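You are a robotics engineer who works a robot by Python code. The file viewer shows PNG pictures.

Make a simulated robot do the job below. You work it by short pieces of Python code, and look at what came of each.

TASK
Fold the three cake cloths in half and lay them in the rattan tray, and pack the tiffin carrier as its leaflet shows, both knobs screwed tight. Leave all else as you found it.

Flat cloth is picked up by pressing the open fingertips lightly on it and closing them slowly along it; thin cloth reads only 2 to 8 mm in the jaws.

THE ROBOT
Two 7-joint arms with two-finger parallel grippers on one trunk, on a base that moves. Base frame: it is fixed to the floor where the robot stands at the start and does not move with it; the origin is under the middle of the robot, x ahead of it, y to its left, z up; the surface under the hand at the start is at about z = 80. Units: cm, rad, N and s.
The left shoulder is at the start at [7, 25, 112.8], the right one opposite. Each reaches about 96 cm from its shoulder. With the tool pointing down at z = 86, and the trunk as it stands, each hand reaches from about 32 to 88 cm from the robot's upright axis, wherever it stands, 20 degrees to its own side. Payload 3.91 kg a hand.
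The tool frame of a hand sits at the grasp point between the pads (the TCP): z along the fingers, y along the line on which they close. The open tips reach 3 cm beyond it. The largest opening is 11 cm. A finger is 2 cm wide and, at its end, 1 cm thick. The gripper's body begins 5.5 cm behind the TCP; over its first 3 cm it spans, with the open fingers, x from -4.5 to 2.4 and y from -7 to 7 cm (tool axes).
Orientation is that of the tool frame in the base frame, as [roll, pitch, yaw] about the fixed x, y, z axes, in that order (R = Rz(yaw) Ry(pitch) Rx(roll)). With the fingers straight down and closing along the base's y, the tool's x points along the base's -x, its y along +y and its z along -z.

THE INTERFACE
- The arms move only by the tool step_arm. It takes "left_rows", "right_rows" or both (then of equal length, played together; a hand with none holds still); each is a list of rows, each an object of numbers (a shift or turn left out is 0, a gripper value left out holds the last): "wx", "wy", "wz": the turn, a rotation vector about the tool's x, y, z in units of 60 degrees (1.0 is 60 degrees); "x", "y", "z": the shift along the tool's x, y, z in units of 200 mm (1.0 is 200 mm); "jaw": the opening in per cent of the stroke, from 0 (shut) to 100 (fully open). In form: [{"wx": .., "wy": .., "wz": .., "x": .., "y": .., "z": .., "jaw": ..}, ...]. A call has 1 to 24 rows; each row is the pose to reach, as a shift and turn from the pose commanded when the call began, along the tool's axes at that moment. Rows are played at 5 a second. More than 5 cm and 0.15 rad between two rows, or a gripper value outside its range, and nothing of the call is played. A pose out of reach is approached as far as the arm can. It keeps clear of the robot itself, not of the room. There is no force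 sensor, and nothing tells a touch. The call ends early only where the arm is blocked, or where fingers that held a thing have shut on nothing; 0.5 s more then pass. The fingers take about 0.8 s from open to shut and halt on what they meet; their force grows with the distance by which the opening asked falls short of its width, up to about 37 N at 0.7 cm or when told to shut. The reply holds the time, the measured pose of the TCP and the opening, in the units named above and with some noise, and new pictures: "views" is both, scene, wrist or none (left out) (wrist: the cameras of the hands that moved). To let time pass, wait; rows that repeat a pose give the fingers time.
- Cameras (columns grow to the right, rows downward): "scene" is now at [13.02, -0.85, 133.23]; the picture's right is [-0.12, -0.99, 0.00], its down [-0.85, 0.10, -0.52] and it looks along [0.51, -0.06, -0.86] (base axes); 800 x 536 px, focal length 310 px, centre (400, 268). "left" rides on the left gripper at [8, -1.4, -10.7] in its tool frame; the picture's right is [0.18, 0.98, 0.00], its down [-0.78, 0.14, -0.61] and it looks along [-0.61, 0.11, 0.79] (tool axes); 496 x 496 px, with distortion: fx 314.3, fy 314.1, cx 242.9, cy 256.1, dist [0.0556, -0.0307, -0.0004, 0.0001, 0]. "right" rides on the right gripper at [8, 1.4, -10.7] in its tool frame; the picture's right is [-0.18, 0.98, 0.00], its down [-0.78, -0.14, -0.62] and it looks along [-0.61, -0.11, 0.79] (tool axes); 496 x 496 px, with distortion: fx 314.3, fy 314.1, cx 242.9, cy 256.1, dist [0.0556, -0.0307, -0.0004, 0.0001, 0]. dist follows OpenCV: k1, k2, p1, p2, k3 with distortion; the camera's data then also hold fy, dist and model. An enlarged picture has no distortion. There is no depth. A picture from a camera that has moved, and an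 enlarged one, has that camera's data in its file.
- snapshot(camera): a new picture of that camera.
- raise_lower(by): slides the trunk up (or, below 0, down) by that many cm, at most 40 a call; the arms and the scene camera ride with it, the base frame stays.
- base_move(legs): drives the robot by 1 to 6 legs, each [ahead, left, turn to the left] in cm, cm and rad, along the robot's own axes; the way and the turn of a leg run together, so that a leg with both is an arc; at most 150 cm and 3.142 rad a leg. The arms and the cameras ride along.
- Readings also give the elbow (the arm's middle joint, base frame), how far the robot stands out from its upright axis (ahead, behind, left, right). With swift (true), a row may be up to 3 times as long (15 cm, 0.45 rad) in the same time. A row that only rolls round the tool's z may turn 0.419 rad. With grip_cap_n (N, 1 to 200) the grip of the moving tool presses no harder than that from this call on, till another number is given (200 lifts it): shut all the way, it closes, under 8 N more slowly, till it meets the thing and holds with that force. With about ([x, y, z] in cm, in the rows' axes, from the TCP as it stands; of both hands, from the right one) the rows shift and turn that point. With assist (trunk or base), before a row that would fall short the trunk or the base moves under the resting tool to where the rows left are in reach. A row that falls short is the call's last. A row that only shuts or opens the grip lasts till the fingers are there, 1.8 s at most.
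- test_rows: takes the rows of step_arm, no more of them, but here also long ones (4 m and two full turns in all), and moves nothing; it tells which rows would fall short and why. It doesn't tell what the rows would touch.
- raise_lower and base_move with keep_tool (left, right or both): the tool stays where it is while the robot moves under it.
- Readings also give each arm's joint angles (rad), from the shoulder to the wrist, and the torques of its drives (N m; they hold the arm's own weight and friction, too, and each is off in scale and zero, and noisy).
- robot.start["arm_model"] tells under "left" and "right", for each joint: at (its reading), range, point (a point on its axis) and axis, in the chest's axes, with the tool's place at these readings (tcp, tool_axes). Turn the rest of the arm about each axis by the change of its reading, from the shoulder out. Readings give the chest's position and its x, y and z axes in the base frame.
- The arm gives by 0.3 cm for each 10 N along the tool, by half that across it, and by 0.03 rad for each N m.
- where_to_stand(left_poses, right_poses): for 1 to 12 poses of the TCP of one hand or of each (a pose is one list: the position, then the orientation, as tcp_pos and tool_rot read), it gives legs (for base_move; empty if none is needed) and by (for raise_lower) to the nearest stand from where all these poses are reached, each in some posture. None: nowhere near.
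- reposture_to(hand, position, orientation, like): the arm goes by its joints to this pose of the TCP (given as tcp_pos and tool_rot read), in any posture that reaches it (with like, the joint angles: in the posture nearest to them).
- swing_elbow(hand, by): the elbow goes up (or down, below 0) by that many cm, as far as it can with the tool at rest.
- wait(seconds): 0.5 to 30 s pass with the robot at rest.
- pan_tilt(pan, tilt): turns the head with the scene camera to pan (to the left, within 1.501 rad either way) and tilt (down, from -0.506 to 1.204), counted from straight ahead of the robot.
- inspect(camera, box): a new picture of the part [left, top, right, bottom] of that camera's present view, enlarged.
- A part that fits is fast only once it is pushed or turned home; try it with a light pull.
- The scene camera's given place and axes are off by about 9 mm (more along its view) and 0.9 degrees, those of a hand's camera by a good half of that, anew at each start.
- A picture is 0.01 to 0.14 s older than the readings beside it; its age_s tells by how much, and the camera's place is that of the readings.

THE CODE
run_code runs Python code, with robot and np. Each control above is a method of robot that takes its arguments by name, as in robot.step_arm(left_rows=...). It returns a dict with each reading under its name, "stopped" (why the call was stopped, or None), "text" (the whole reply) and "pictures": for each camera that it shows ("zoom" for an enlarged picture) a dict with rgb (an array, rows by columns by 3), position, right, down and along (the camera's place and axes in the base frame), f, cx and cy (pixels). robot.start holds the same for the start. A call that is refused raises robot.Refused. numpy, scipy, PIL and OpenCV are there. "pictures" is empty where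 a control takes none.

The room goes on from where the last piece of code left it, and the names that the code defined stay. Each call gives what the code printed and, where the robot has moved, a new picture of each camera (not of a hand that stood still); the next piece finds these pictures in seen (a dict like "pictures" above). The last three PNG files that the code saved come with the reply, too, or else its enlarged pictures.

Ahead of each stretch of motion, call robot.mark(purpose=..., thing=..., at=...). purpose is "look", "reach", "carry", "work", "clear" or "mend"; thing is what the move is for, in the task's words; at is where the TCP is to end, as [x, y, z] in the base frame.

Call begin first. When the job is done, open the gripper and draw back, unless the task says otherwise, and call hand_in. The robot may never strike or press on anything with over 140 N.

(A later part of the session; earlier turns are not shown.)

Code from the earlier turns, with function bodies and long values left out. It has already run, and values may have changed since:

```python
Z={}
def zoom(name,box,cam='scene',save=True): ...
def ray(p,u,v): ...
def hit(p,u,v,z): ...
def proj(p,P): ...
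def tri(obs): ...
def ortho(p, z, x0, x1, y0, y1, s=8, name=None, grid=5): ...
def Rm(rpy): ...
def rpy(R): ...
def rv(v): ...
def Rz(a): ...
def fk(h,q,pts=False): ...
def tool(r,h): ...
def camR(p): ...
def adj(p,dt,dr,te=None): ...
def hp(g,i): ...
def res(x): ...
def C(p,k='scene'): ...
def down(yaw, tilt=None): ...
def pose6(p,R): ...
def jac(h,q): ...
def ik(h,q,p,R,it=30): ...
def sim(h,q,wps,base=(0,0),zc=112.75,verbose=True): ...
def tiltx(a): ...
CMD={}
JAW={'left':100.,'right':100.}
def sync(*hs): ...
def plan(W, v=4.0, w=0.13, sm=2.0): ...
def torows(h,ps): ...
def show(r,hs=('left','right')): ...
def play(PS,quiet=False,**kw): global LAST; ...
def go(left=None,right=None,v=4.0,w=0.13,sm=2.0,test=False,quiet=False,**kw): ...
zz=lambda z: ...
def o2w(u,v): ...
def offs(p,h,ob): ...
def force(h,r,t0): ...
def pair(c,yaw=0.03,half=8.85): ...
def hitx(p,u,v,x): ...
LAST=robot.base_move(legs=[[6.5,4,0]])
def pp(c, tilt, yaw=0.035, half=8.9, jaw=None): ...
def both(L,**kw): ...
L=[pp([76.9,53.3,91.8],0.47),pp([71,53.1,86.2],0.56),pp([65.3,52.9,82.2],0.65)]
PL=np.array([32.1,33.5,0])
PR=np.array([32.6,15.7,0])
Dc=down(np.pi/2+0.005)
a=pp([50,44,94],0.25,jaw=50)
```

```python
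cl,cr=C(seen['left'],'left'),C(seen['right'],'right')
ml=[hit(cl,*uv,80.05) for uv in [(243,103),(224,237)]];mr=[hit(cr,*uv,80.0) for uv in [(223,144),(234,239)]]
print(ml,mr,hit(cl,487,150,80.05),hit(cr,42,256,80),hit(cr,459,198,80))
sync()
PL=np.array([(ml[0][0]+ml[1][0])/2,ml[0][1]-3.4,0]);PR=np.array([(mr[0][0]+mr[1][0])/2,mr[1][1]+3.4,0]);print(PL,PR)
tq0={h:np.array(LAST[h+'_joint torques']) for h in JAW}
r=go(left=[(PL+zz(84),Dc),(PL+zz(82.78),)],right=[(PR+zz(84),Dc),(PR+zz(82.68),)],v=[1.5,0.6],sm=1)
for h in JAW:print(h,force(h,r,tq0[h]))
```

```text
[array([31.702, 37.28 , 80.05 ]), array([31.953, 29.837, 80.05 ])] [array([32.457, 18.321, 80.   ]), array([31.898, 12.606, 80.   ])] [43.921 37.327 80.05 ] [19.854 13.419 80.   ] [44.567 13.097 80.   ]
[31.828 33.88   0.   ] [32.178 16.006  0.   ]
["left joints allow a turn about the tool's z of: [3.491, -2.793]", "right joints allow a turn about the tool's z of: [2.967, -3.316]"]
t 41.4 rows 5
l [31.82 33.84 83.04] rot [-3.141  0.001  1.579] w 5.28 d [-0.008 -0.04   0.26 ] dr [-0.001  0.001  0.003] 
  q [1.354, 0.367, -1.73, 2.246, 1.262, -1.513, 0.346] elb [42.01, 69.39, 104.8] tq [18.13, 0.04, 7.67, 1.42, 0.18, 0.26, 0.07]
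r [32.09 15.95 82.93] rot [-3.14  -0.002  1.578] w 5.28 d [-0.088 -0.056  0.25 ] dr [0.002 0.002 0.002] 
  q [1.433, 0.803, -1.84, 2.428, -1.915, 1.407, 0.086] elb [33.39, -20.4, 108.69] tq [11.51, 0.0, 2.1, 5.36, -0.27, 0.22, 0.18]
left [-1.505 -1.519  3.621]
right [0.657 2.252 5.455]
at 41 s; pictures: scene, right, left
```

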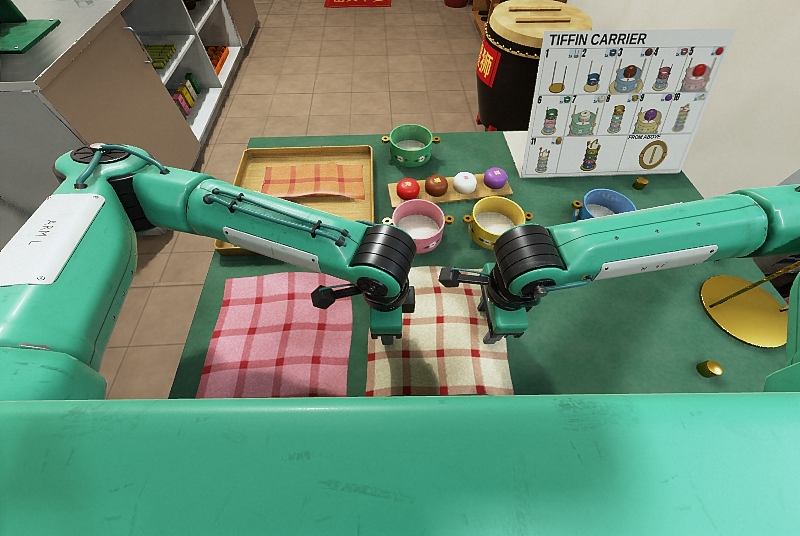

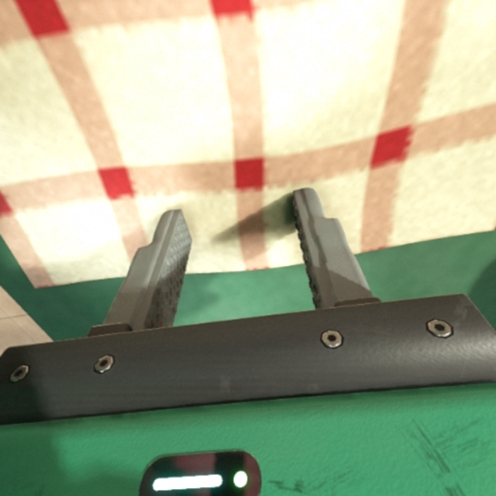

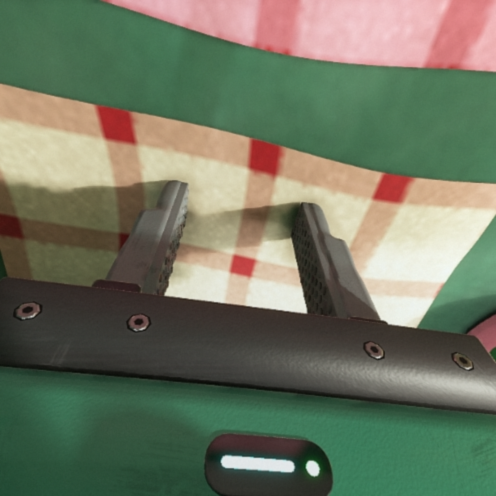

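```python
def pinch():
    PS={h:[(CMD[h][0],CMD[h][1],j) for j in np.linspace(JAW[h],0,11)[1:]]+[(CMD[h][0],CMD[h][1],0)] for h in JAW}
    return play(PS,quiet=True)
robot.mark(purpose="work",thing="cream cake cloth",at=[32.2,16,101])
zoom('t1',[230,130,390,230])
r=pinch();print(r['left_gripper_width'],r['right_gripper_width'])
if min(r['left_gripper_width'],r['right_gripper_width'])>0.1:
    r=go(left=[(PL+zz(97),),(PL+[1,3,101],)],right=[(PR+zz(97),),(PR+[1,3,101],)],v=[2.5,2.5])
zoom('a',[300,160,520,330])
```

```text
["left joints allow a turn about the tool's z of: [3.491, -2.793]", "right joints allow a turn about the tool's z of: [2.967, -3.316]"]
0.2 0.2
["left joints allow a turn about the tool's z of: [3.316, -2.793]", "right joints allow a turn about the tool's z of: [2.967, -3.142]"]
t 48.2 rows 10
l [ 32.77  36.84 101.11] rot [ 3.141 -0.003  1.576] w 0.18 d [-0.058 -0.04   0.11 ] dr [ 0.003 -0.001  0.   ] 
  q [1.651, 0.447, -1.389, 2.304, 1.768, -1.684, 0.314] elb [41.68, 72.41, 115.82] tq [18.73, -0.75, 8.52, -2.51, 0.14, -0.02, 0.12]
r [ 33.18  18.98 100.99] rot [-3.138  0.     1.576] w 0.2 d [ 0.002 -0.026 -0.01 ] dr [-0.     0.004  0.   ] 
  q [1.801, 0.721, -1.532, 2.405, -1.314, 1.569, 0.106] elb [35.1, -18.0, 119.7] tq [13.88, -2.01, 3.53, 1.93, -0.61, 0.57, 0.21]
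at 48 s; pictures: scene, right, left, t1.png, a.png
```

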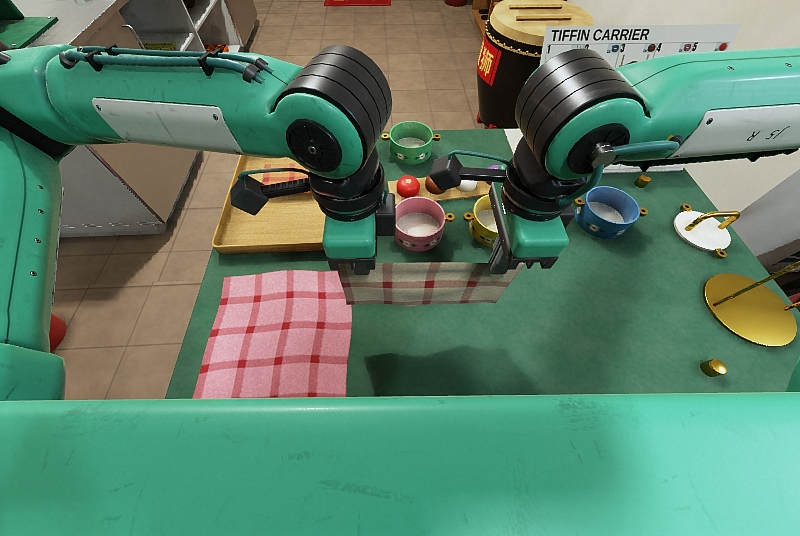

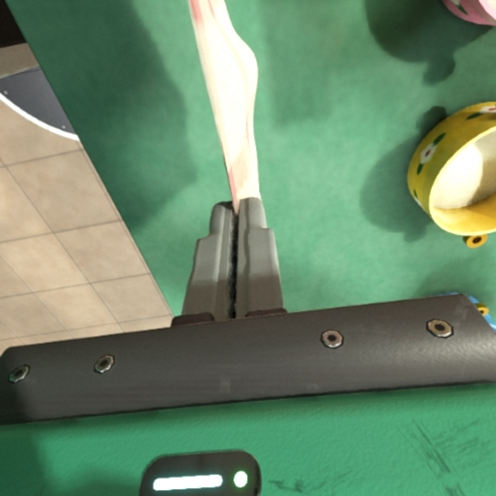

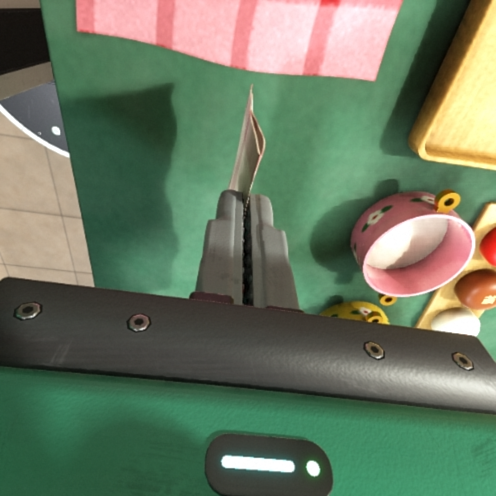

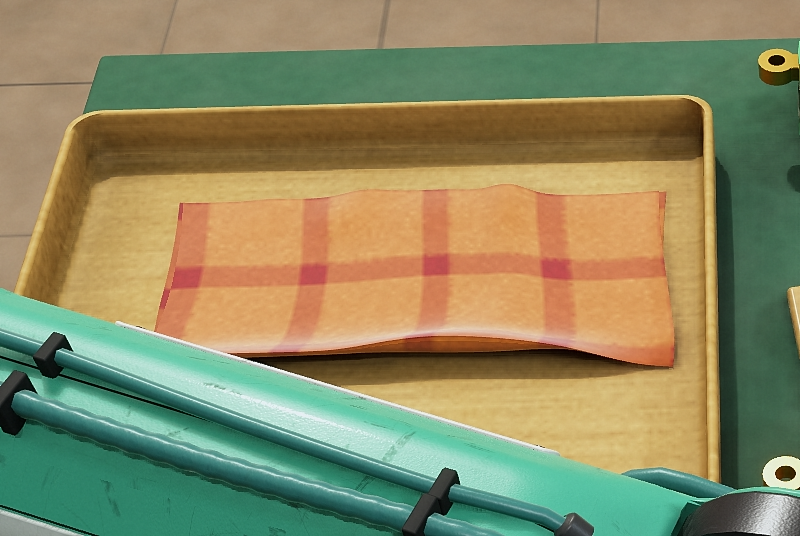

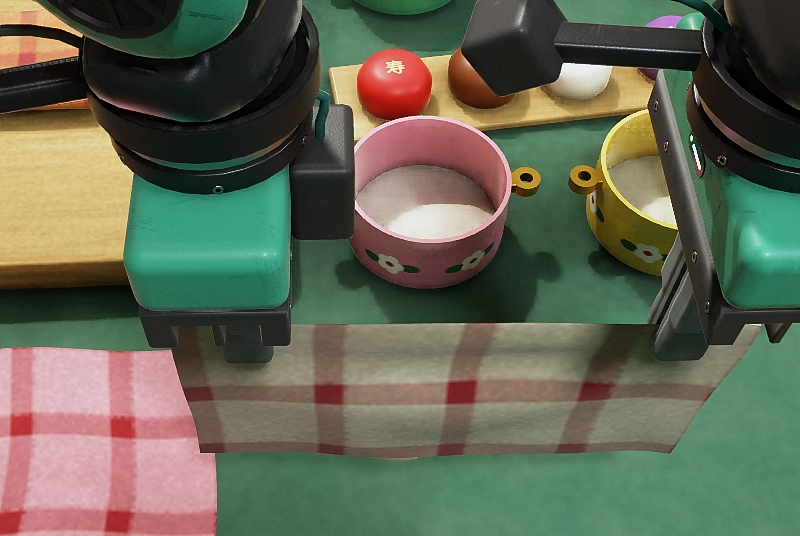

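```python
A=C(Z['t1'])
for uv in [(179,204),(665,192),(674,366),(440,335),(440,352),(93,182),(700,158)]: print(hit(A,*uv,80.6))
robot.mark(purpose="carry",thing="cream cake cloth",at=[52,44.3,84])
sync()
L=[pp([42,45,99.5],0.1,half=8.92),pp([57,53,98],0.35,half=8.92),pp([64.3,53.3,93.8],0.45,half=8.92)]
r=both(L,v=[3.2,3.2,2.0],sm=3)
```

```text
[75.562 65.492 80.6  ]
[76.324 40.748 80.6  ]
[63.999 39.696 80.6  ]
[66.125 50.996 80.6  ]
[64.997 50.851 80.6  ]
[77.283 70.284 80.6  ]
[78.983 39.05  80.6  ]
["left joints allow a turn about the tool's z of: [2.443, -4.189]", "right joints allow a turn about the tool's z of: [3.665, -2.793]"]
t 52.6 rows 19
l [62.74 62.41 96.32] rot [2.691 0.002 1.606] w 0.18 d [ 0.056  0.241 -0.181] dr [-0.002 -0.001  0.   ] 
  q [1.48, 0.977, -1.417, 1.855, 1.183, -1.381, -0.641] elb [28.88, 89.01, 110.49] tq [18.32, 3.32, 10.94, -1.05, -0.88, 0.1, 0.08]
r [63.35 44.67 96.52] rot [ 2.693 -0.004  1.602] w 0.2 d [0.042 0.33  0.019] dr [ 0.004  0.002 -0.004] 
  q [1.73, 0.002, -1.738, 1.368, -1.827, 1.333, -0.18] elb [44.2, 8.81, 118.39] tq [22.84, 1.45, 5.03, 0.79, -1.12, 0.84, 0.11]
at 53 s; pictures: scene, right, left
```

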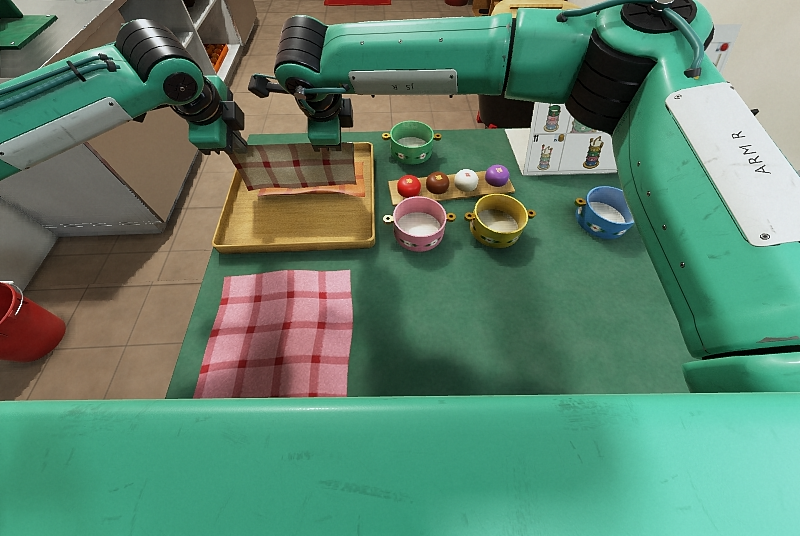

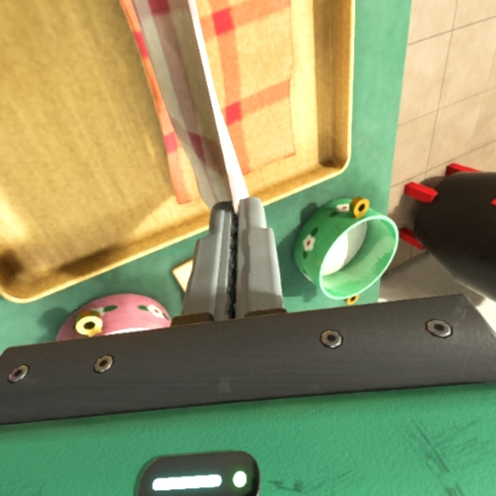

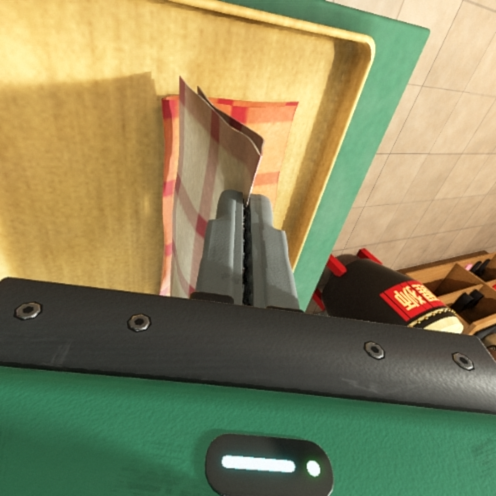

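```python
sync()
L=[pp([63.7,53.1,91.8],0.47,half=8.92),pp([58.4,52.9,86.2],0.56,half=8.95),pp([52.8,52.7,82.2],0.65,half=9.0)]
r=both(L,v=[1.6,1.8,1.6],sm=2)
```

```text
["left joints allow a turn about the tool's z of: [3.142, -4.712]", "right joints allow a turn about the tool's z of: [3.142, -3.142]"]
t 56.1 rows 13
l [50.7  61.45 84.67] rot [ 2.496 -0.002  1.602] w 0.18 d [ 0.029 -0.181  0.082] dr [ 0.002  0.004 -0.004] 
  q [1.21, 1.164, -1.557, 2.262, 0.62, -1.204, -0.246] elb [21.52, 93.0, 106.31] tq [13.13, 7.93, 9.2, -0.32, -0.75, -0.75, -0.07]
r [51.3  43.58 84.58] rot [ 2.491 -0.002  1.611] w 0.2 d [-0.    -0.062 -0.008] dr [ 0.002 -0.001  0.005] 
  q [1.614, -0.002, -1.944, 1.784, -2.269, 1.374, 0.365] elb [44.61, 8.8, 113.51] tq [19.13, 1.2, 3.94, 2.97, -0.68, 1.76, 0.26]
at 56 s; pictures: scene, right, left
```

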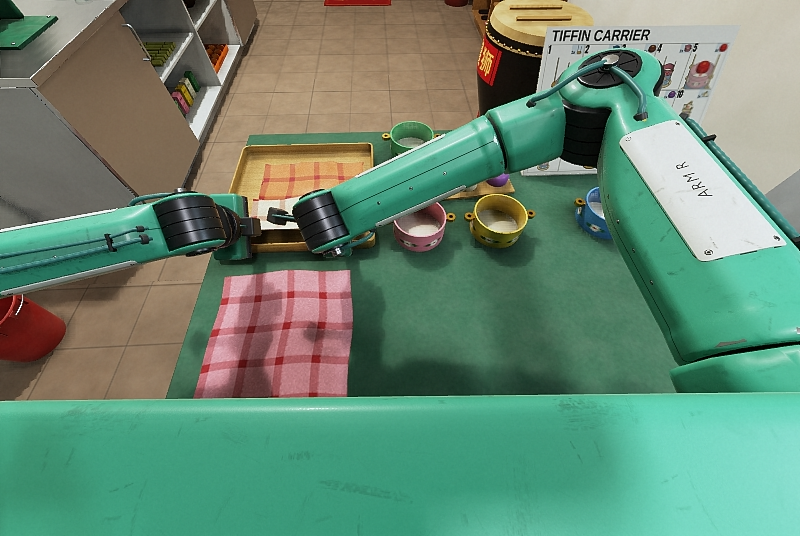

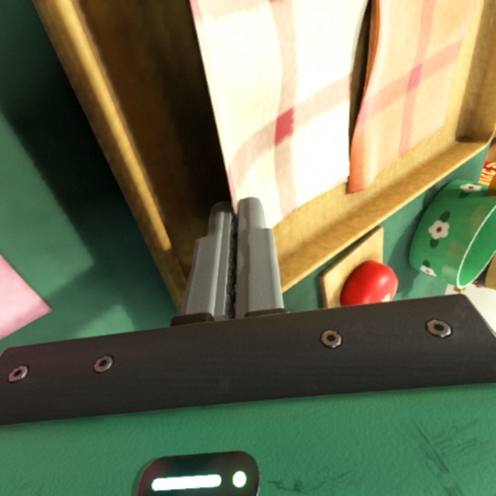

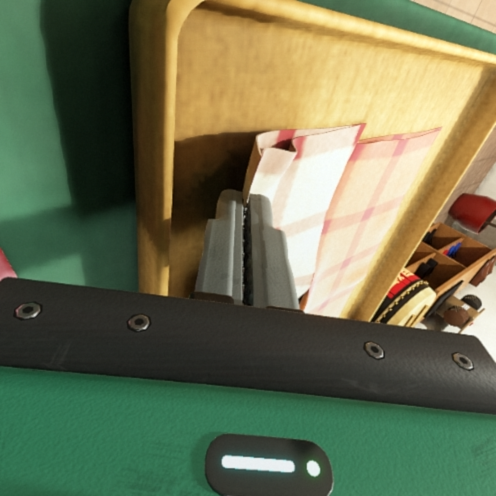

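```python
PL=np.array([30.5,62.0,0]);PR=np.array([31.4,44.2,0]);Dc=down(np.pi/2+0.045)
L=[pp([53.6,52.7,82.8],0.65,jaw=22,half=9),pp([52.4,52.7,85],0.65,jaw=25,half=9),pp([48,52.7,90],0.45,jaw=40,half=9)]
t=go(left=[w[0] for w in L]+[(PL+[3,0,92],Dc,50),(PL+zz(83),Dc),(PL+zz(99),)],right=[w[1] for w in L]+[(PR+[3,0,92],Dc,50),(PR+zz(83),Dc),(PR+zz(99),)],test=True)
if t.get('every row is in reach') is not None or 'every row' in t['text']:
    robot.mark(purpose="clear",thing="cream cake cloth",at=[47,44,92])
    r=both(L,v=[1,1.5,3],sm=1.5,quiet=True)
    robot.mark(purpose="reach",thing="pink cake cloth",at=[31.4,44.2,83])
    r=go(left=[(PL+[3,0,92],Dc,50),(PL+zz(85.5),Dc)],right=[(PR+[3,0,92],Dc,50),(PR+zz(85.5),Dc)],v=[4,3])
    zoom('a',[190,110,400,270])
```

```text
15 left hand would fall short: row 11, 12, 13, 14, 15 (row 11: joint 4 at its end (1 is at the shoulder); short by 2.1 cm and 0.0 rad; the last pose is in reach with the trunk moved by -5.0 cm; with assist the robot looks for a place from which the rows are in reach)
at 56 s; pictures: scene
```

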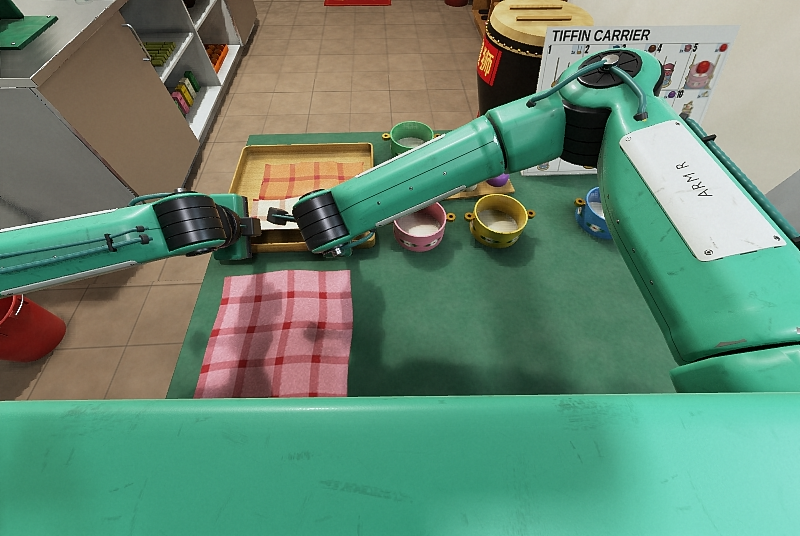

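```python
sim('left',LAST['left_joint angles'],[(PL+[3,0,92],Dc),(PL+zz(83),Dc),(PL+zz(93),Dc),(PL+zz(100),Dc)],(-7.6,32))
robot.mark(purpose="clear",thing="cream cake cloth",at=[47,44,92])
r=both(L,v=[1,1.5,3],sm=1.5,quiet=True)
robot.mark(purpose="reach",thing="pink cake cloth",at=[31.4,44.2,83])
LAST=robot.base_move(legs=[[-5.5,0,0]]);print(LAST['robot x, y, heading']);sync()
t=go(left=[(PL+[3,0,91],Dc,50),(PL+zz(83),Dc),(PL+zz(99),)],right=[(PR+[3,0,91],Dc,50),(PR+zz(83),Dc),(PR+zz(99),)],test=True)
if 'every row' in t['text']:
    r=go(left=[(PL+[2,0,91],Dc,50),(PL+zz(85.5),Dc)],right=[(PR+[2,0,91],Dc,50),(PR+zz(85.5),Dc)],v=[4,3])
zoom('a',[190,100,400,260])
```

```text
l [34. 62. 92.] err 0.000 [ 1.42  1.23 -1.46  2.32  1.51 -1.58 -0.43] elb [ 15.  94. 111.]
l [30. 62. 83.] err 0.000 [ 1.25  1.25 -1.59  2.36  1.27 -1.42 -0.39] elb [ 13.  94. 108.]
l [30. 62. 93.] err 0.000 [ 1.43  1.27 -1.45  2.41  1.54 -1.59 -0.39] elb [ 13.  95. 111.]
l [ 30.  62. 100.] err 0.000 [ 1.56  1.26 -1.35  2.39  1.73 -1.72 -0.38] elb [ 14.  94. 113.]
["left joints allow a turn about the tool's z of: [2.618, -3.491]", "right joints allow a turn about the tool's z of: [3.142, -3.316]"]
[-8.05, 32.17, -0.003]
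12 every row is in reach
["left joints allow a turn about the tool's z of: [2.618, -3.316]", "right joints allow a turn about the tool's z of: [2.793, -3.142]"]
t 62.5 rows 8
l [30.4  62.02 85.57] rot [-3.142 -0.002  1.615] w 5.59 d [-0.1   0.02  0.07] dr [ 0.002 -0.    -0.001] 
  q [1.253, 1.257, -1.492, 2.389, 1.335, -1.492, -0.386] elb [12.89, 94.5, 108.21] tq [11.16, 3.51, 8.98, 1.8, 0.03, 0.25, -0.07]
r [31.35 44.13 85.51] rot [ 3.138 -0.002  1.615] w 5.59 d [-0.05 -0.07  0.01] dr [ 0.002 -0.003 -0.001] 
  q [1.522, 0.019, -1.737, 1.859, -1.674, 1.422, 0.234] elb [38.99, 8.21, 110.31] tq [18.23, -1.96, 6.58, 4.17, -0.63, 0.09, 0.2]
at 62 s; pictures: scene, right, left, a.png
```

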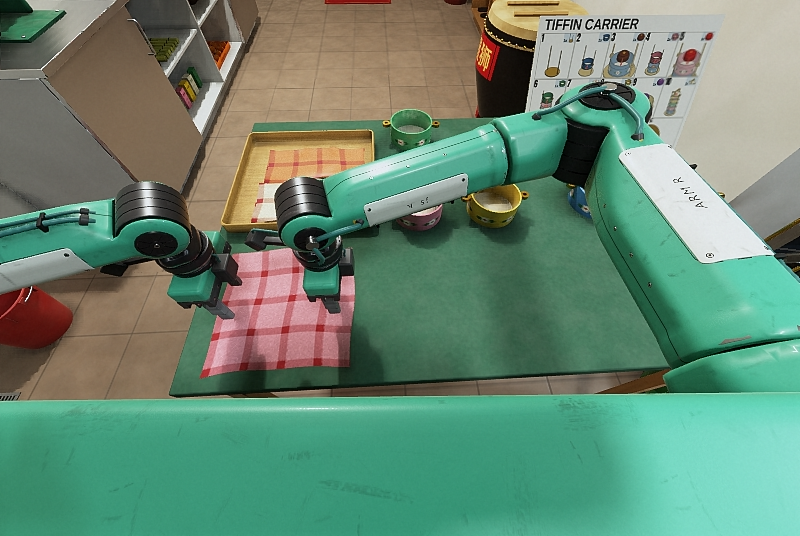

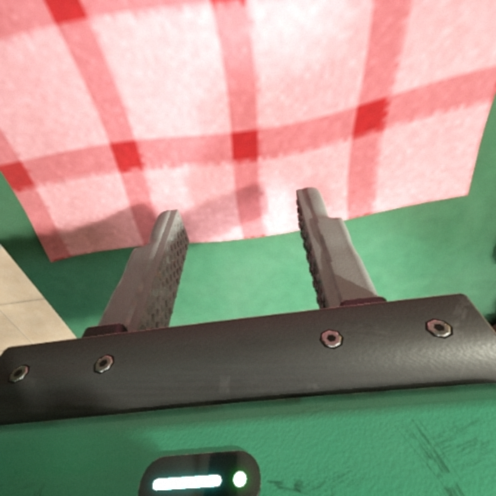

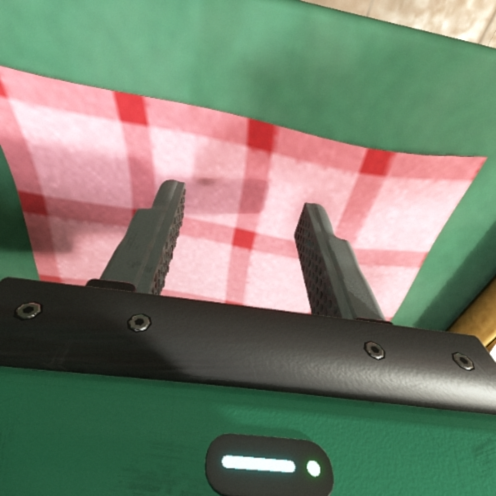

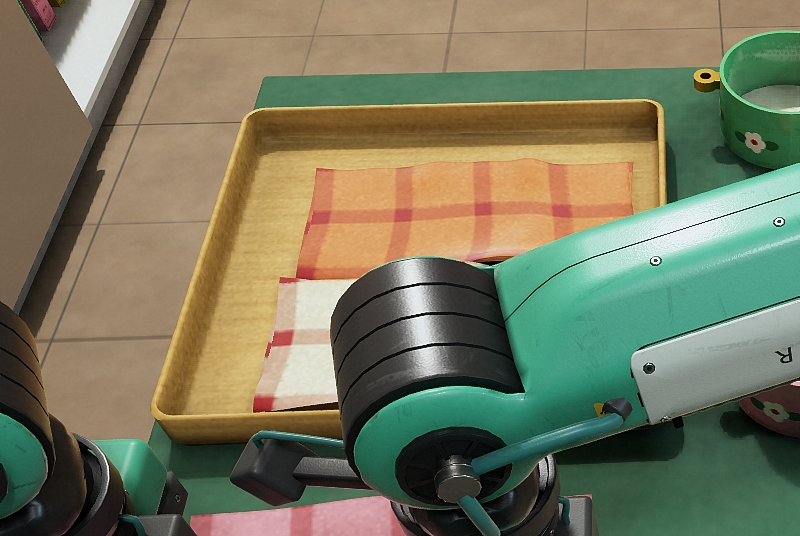

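```python
cl,cr=C(seen['left'],'left'),C(seen['right'],'right')
ml=[hit(cl,*uv,80.05) for uv in [(249,117),(232,237)]];mr=[hit(cr,*uv,80.0) for uv in [(232,146),(243,238)]]
print(ml,mr,hit(cl,487,157,80.05),hit(cr,51,261,80),hit(cr,468,195,80))
sync()
PL=np.array([(ml[0][0]+ml[1][0])/2,ml[0][1]-3.4,0]);PR=np.array([(mr[0][0]+mr[1][0])/2,mr[1][1]+3.4,0]);print(PL,PR)
tq0={h:np.array(LAST[h+'_joint torques']) for h in JAW}
r=go(left=[(PL+zz(84),Dc),(PL+zz(82.78),)],right=[(PR+zz(84),Dc),(PR+zz(82.68),)],v=[1.5,0.6],sm=1)
for h in JAW:print(h,force(h,r,tq0[h]))
```

```text
[array([30.004, 65.582, 80.05 ]), array([30.59 , 58.658, 80.05 ])] [array([31.447, 46.876, 80.   ]), array([31.23 , 41.273, 80.   ])] [42.231 66.284 80.05 ] [18.883 41.179 80.   ] [43.801 42.369 80.   ]
[30.297 62.182  0.   ] [31.339 44.673  0.   ]
["left joints allow a turn about the tool's z of: [2.618, -3.316]", "right joints allow a turn about the tool's z of: [2.793, -3.142]"]
t 64.1 rows 5
l [30.37 62.14 82.99] rot [-3.142 -0.002  1.615] w 5.35 d [ 0.073 -0.042  0.21 ] dr [ 0.002 -0.    -0.001] 
  q [1.239, 1.25, -1.56, 2.365, 1.276, -1.436, -0.389] elb [13.09, 94.39, 107.81] tq [8.67, 3.69, 6.4, 0.09, -0.06, 0.5, -0.1]
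r [31.36 44.68 82.96] rot [-3.14  -0.002  1.613] w 5.37 d [0.021 0.007 0.28 ] dr [ 0.002  0.002 -0.003] 
  q [1.485, 0.002, -1.77, 1.822, -1.705, 1.396, 0.225] elb [38.9, 8.89, 108.59] tq [15.84, -2.27, 4.1, 4.88, -0.26, 0.05, 0.16]
left [-1.49  -0.795  9.927]
right [2.126 0.88  5.669]
at 64 s; pictures: scene, right, left
```

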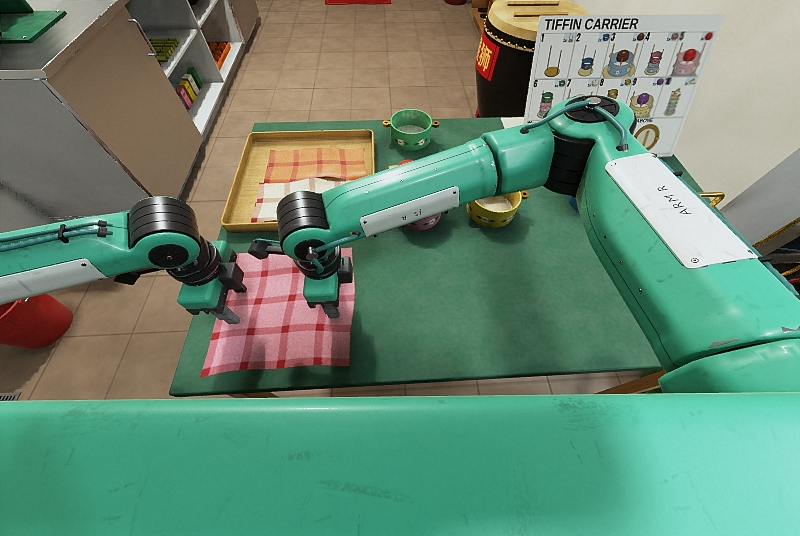

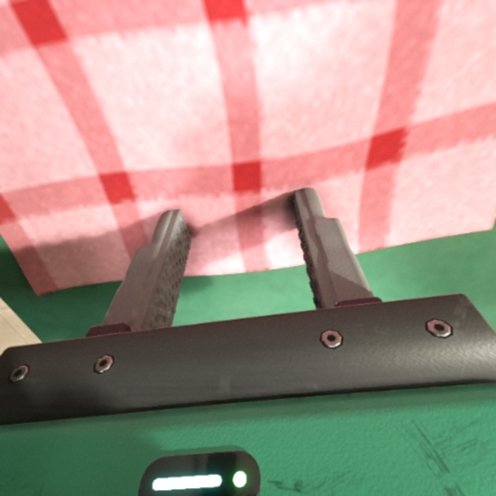

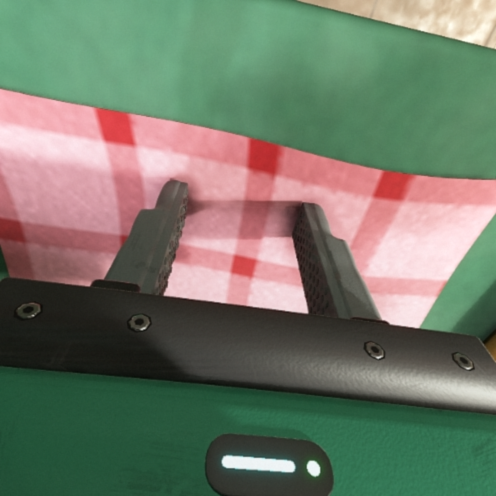

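```python
robot.mark(purpose="work",thing="pink cake cloth",at=[35,44.7,101])
r=pinch();print(r['left_gripper_width'],r['right_gripper_width'])
if min(r['left_gripper_width'],r['right_gripper_width'])>0.1:
    r=go(left=[(PL+zz(97),),(PL+[3,0,101],)],right=[(PR+zz(97),),(PR+[3,0,101],)],v=[2.5,2.5])
zoom('a',[190,100,400,300])
```

```text
["left joints allow a turn about the tool's z of: [2.618, -3.316]", "right joints allow a turn about the tool's z of: [2.793, -3.142]"]
0.2 0.2
["left joints allow a turn about the tool's z of: [2.618, -3.316]", "right joints allow a turn about the tool's z of: [3.491, -3.142]"]
t 71.3 rows 10
l [ 33.31  62.15 101.01] rot [ 3.14  -0.002  1.616] w 0.18 d [ 0.013 -0.032  0.01 ] dr [ 0.002 -0.002  0.   ] 
  q [1.578, 1.208, -1.319, 2.309, 1.742, -1.759, -0.405] elb [15.4, 93.72, 112.99] tq [11.51, -0.28, 8.55, -1.91, -0.09, 0.37, -0.03]
r [ 34.39  44.72 101.01] rot [-3.138  0.     1.616] w 0.2 d [0.051 0.047 0.01 ] dr [-0.     0.004  0.   ] 
  q [1.716, 0.028, -1.501, 1.772, -1.414, 1.613, 0.131] elb [38.6, 7.82, 118.29] tq [18.89, -0.26, 6.6, 2.18, -0.53, 0.32, 0.22]
at 71 s; pictures: scene, right, left, a.png
```

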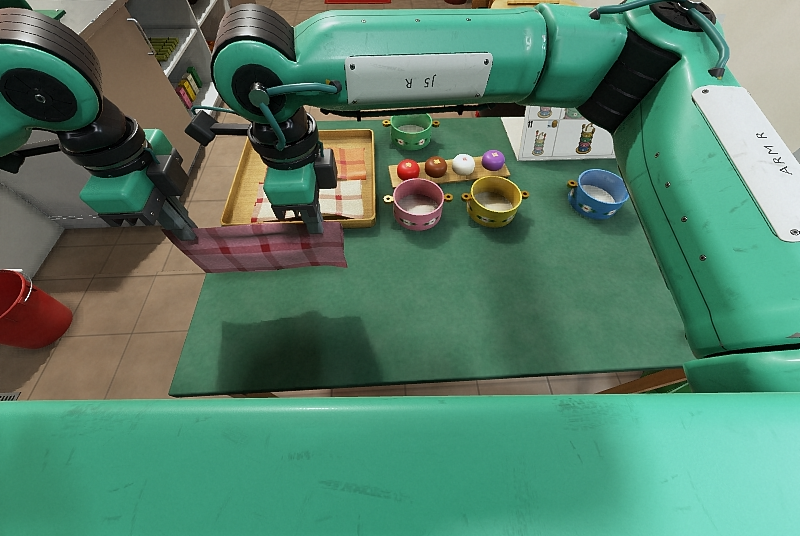

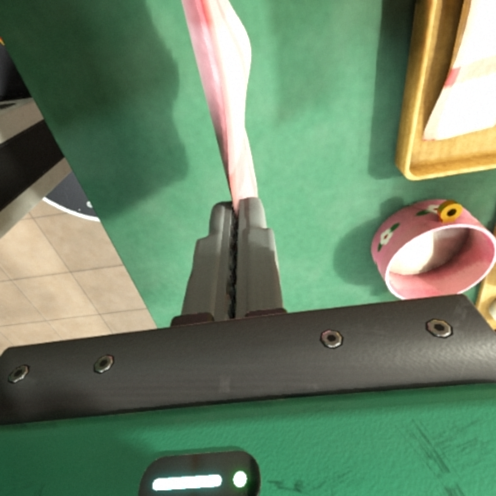

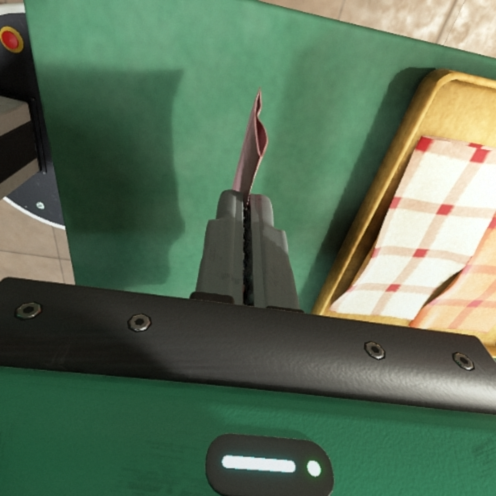

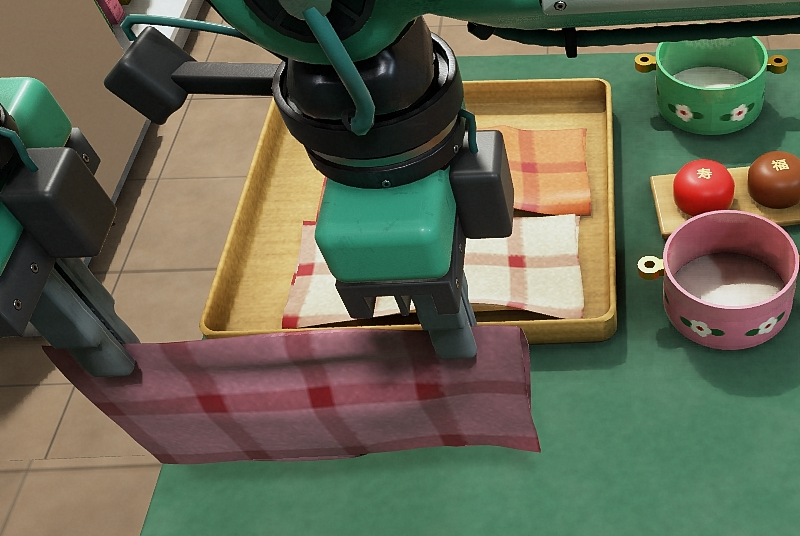

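```python
robot.mark(purpose="carry",thing="pink cake cloth",at=[58,44.3,85])
sync();hf_=8.78
L=[pp([48,53.3,99],0.15,yaw=0.045,half=hf_),pp([64,53.2,97.5],0.38,half=hf_),pp([70.7,53.2,94.5],0.45,half=hf_)]
t=both(L,test=True)
if 'every row' in t['text']:
    r=both(L,v=[3.2,3.0,1.8],sm=3)
```

```text
12 every row is in reach
["left joints allow a turn about the tool's z of: [2.094, -4.014]", "right joints allow a turn about the tool's z of: [3.665, -2.269]"]
t 75.4 rows 17
l [69.13 61.98 97.16] rot [2.691 0.005 1.604] w 0.18 d [ 0.041  0.051 -0.041] dr [-0.005 -0.001 -0.002] 
  q [1.491, 0.742, -1.384, 1.408, 1.201, -1.34, -0.86] elb [30.01, 82.6, 110.39] tq [24.36, 2.01, 10.57, -0.22, -0.45, 0.62, 0.07]
r [69.76 44.5  97.22] rot [2.695 0.005 1.609] w 0.2 d [0.057 0.12  0.019] dr [-0.005  0.003  0.003] 
  q [1.651, -0.15, -1.667, 0.822, -1.812, 1.285, -0.59] elb [38.19, 14.89, 115.39] tq [25.56, 1.13, 3.87, 2.2, -1.08, 0.16, 0.18]
at 75 s; pictures: scene, right, left
```

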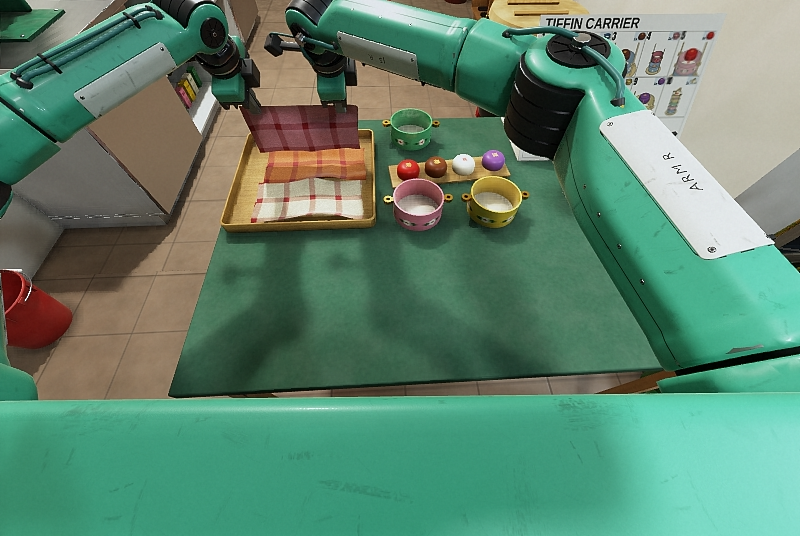

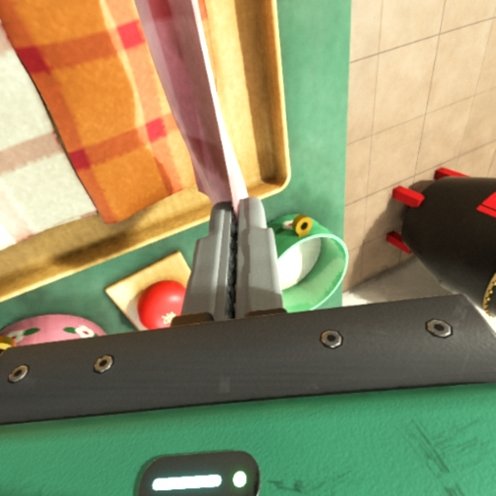

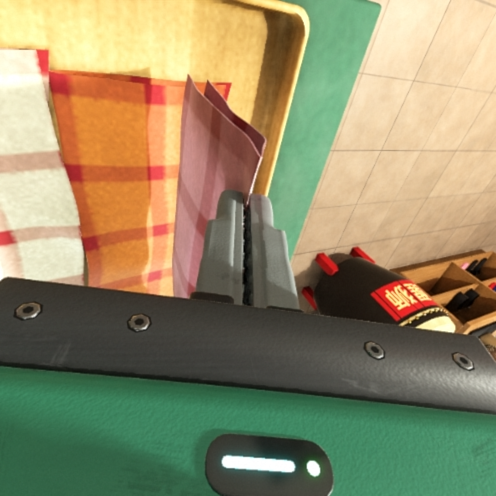

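```python
zoom('t2',[215,100,385,240])
sync()
L=[pp([70.5,53.2,92.2],0.47,half=hf_),pp([65.3,53.1,86.9],0.56,half=hf_+.03),pp([59.9,52.9,82.8],0.65,half=hf_+.08)]
r=both(L,v=[1.6,1.8,1.6],sm=2)
```

```text
["left joints allow a turn about the tool's z of: [2.967, -4.887]", "right joints allow a turn about the tool's z of: [3.491, -3.316]"]
t 78.9 rows 13
l [57.75 61.64 85.17] rot [ 2.494 -0.001  1.604] w 0.18 d [-0.026 -0.051 -0.018] dr [ 0.001  0.002 -0.002] 
  q [1.237, 0.979, -1.463, 1.894, 0.759, -1.127, -0.456] elb [22.01, 89.11, 104.88] tq [17.73, 6.65, 10.9, 0.83, -0.8, -0.01, 0.07]
r [58.38 44.1  85.11] rot [ 2.487 -0.009  1.607] w 0.2 d [-0.016  0.118 -0.078] dr [ 0.009 -0.004  0.001] 
  q [1.557, 0.002, -1.873, 1.426, -2.236, 1.211, 0.047] elb [39.01, 8.82, 111.4] tq [22.47, -0.01, 5.86, 1.69, -1.07, 1.0, 0.16]
at 79 s; pictures: scene, right, left, t2.png
```

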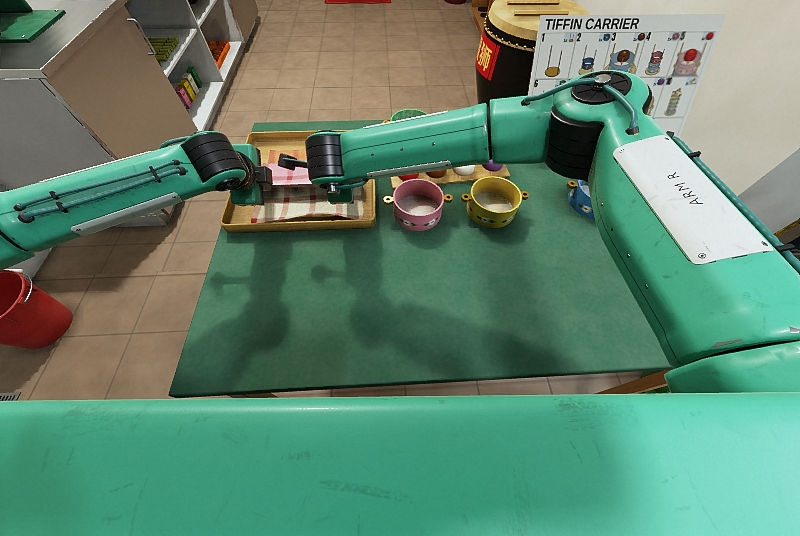

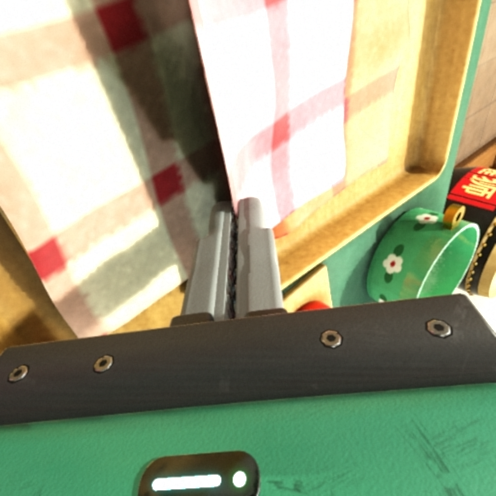

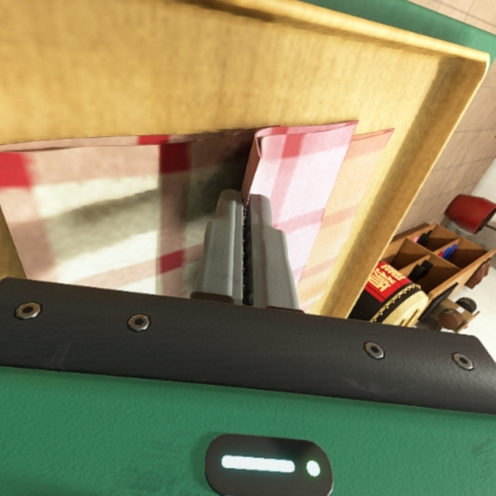

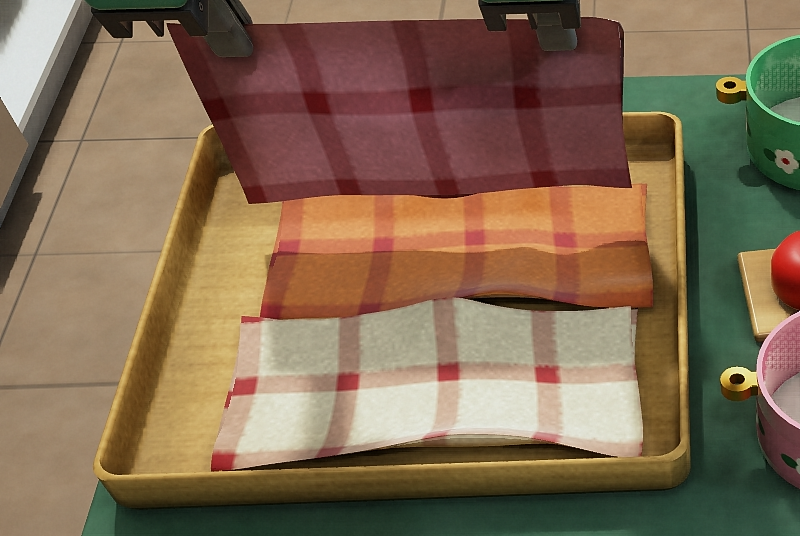

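```python
robot.mark(purpose="clear",thing="pink cake cloth",at=[44,25,104])
L=[pp([60.7,52.9,83.4],0.65,jaw=22,half=8.86),pp([58.2,52.8,84.8],0.65,jaw=28,half=8.86),pp([54,52.5,91],0.45,jaw=32,half=9)]
r=go(left=[w[0] for w in L]+[([44,62,106],down(np.pi/2),32)],right=[w[1] for w in L]+[([44,26,106],down(np.pi/2),32)],v=[1,1.5,3,4.3],sm=1.5)
zoom('t3',[215,110,385,240])
```

```text
["left joints allow a turn about the tool's z of: [2.269, -3.665]", "right joints allow a turn about the tool's z of: [3.665, -2.793]"]
t 82.0 rows 13
l [ 43.97  61.89 105.99] rot [-3.141 -0.005  1.574] w 3.48 d [-0.03 -0.11 -0.01] dr [0.005 0.001 0.003] 
  q [1.625, 1.012, -1.288, 1.96, 1.719, -1.864, -0.59] elb [22.1, 89.91, 114.29] tq [17.29, -2.19, 9.91, -1.83, 0.08, 0.22, 0.16]
r [ 43.84  26.02 105.92] rot [ 3.14  -0.002  1.568] w 3.45 d [-0.16  0.02 -0.08] dr [ 0.002 -0.002 -0.003] 
  q [1.799, 0.483, -1.511, 1.847, -1.335, 1.67, -0.19] elb [34.3, -9.79, 120.9] tq [19.49, -1.91, 6.58, 1.48, -0.53, 0.35, 0.22]
at 82 s; pictures: scene, right, left, t3.png
```

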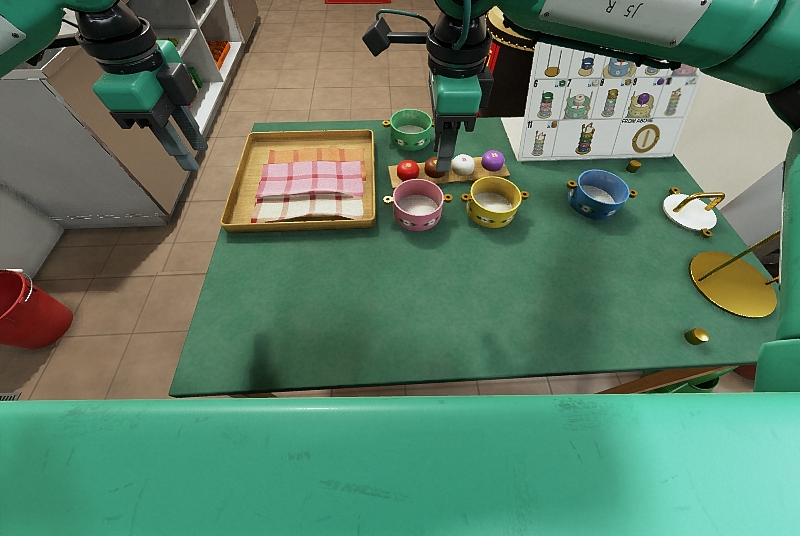

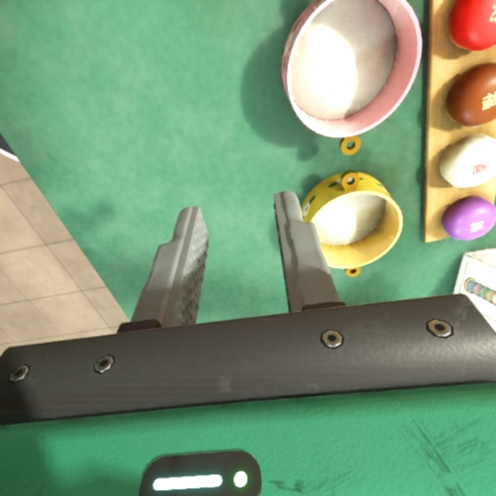

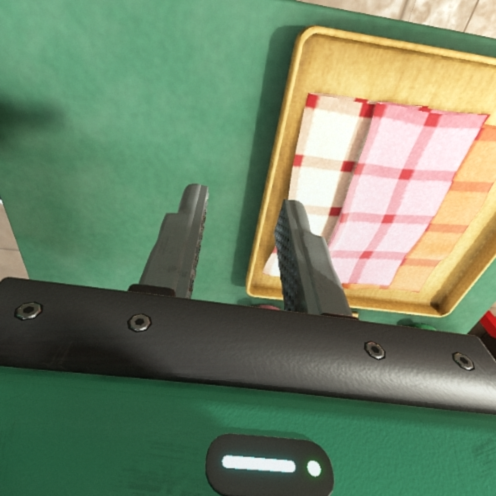

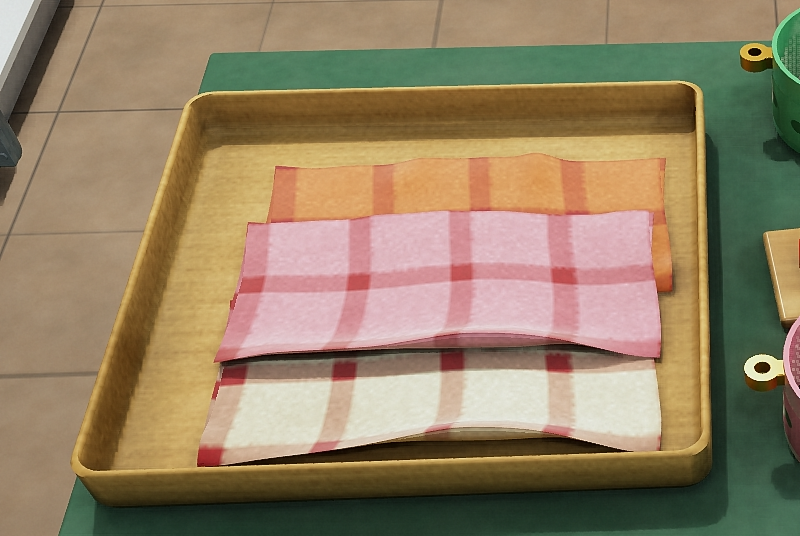

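```python
zoom('t4',[270,80,496,306],'left');zoom('b1',[380,100,540,240]);zoom('b2',[560,145,730,245])
```

```text
at 82 s; pictures: t4.png, b1.png, b2.png
```

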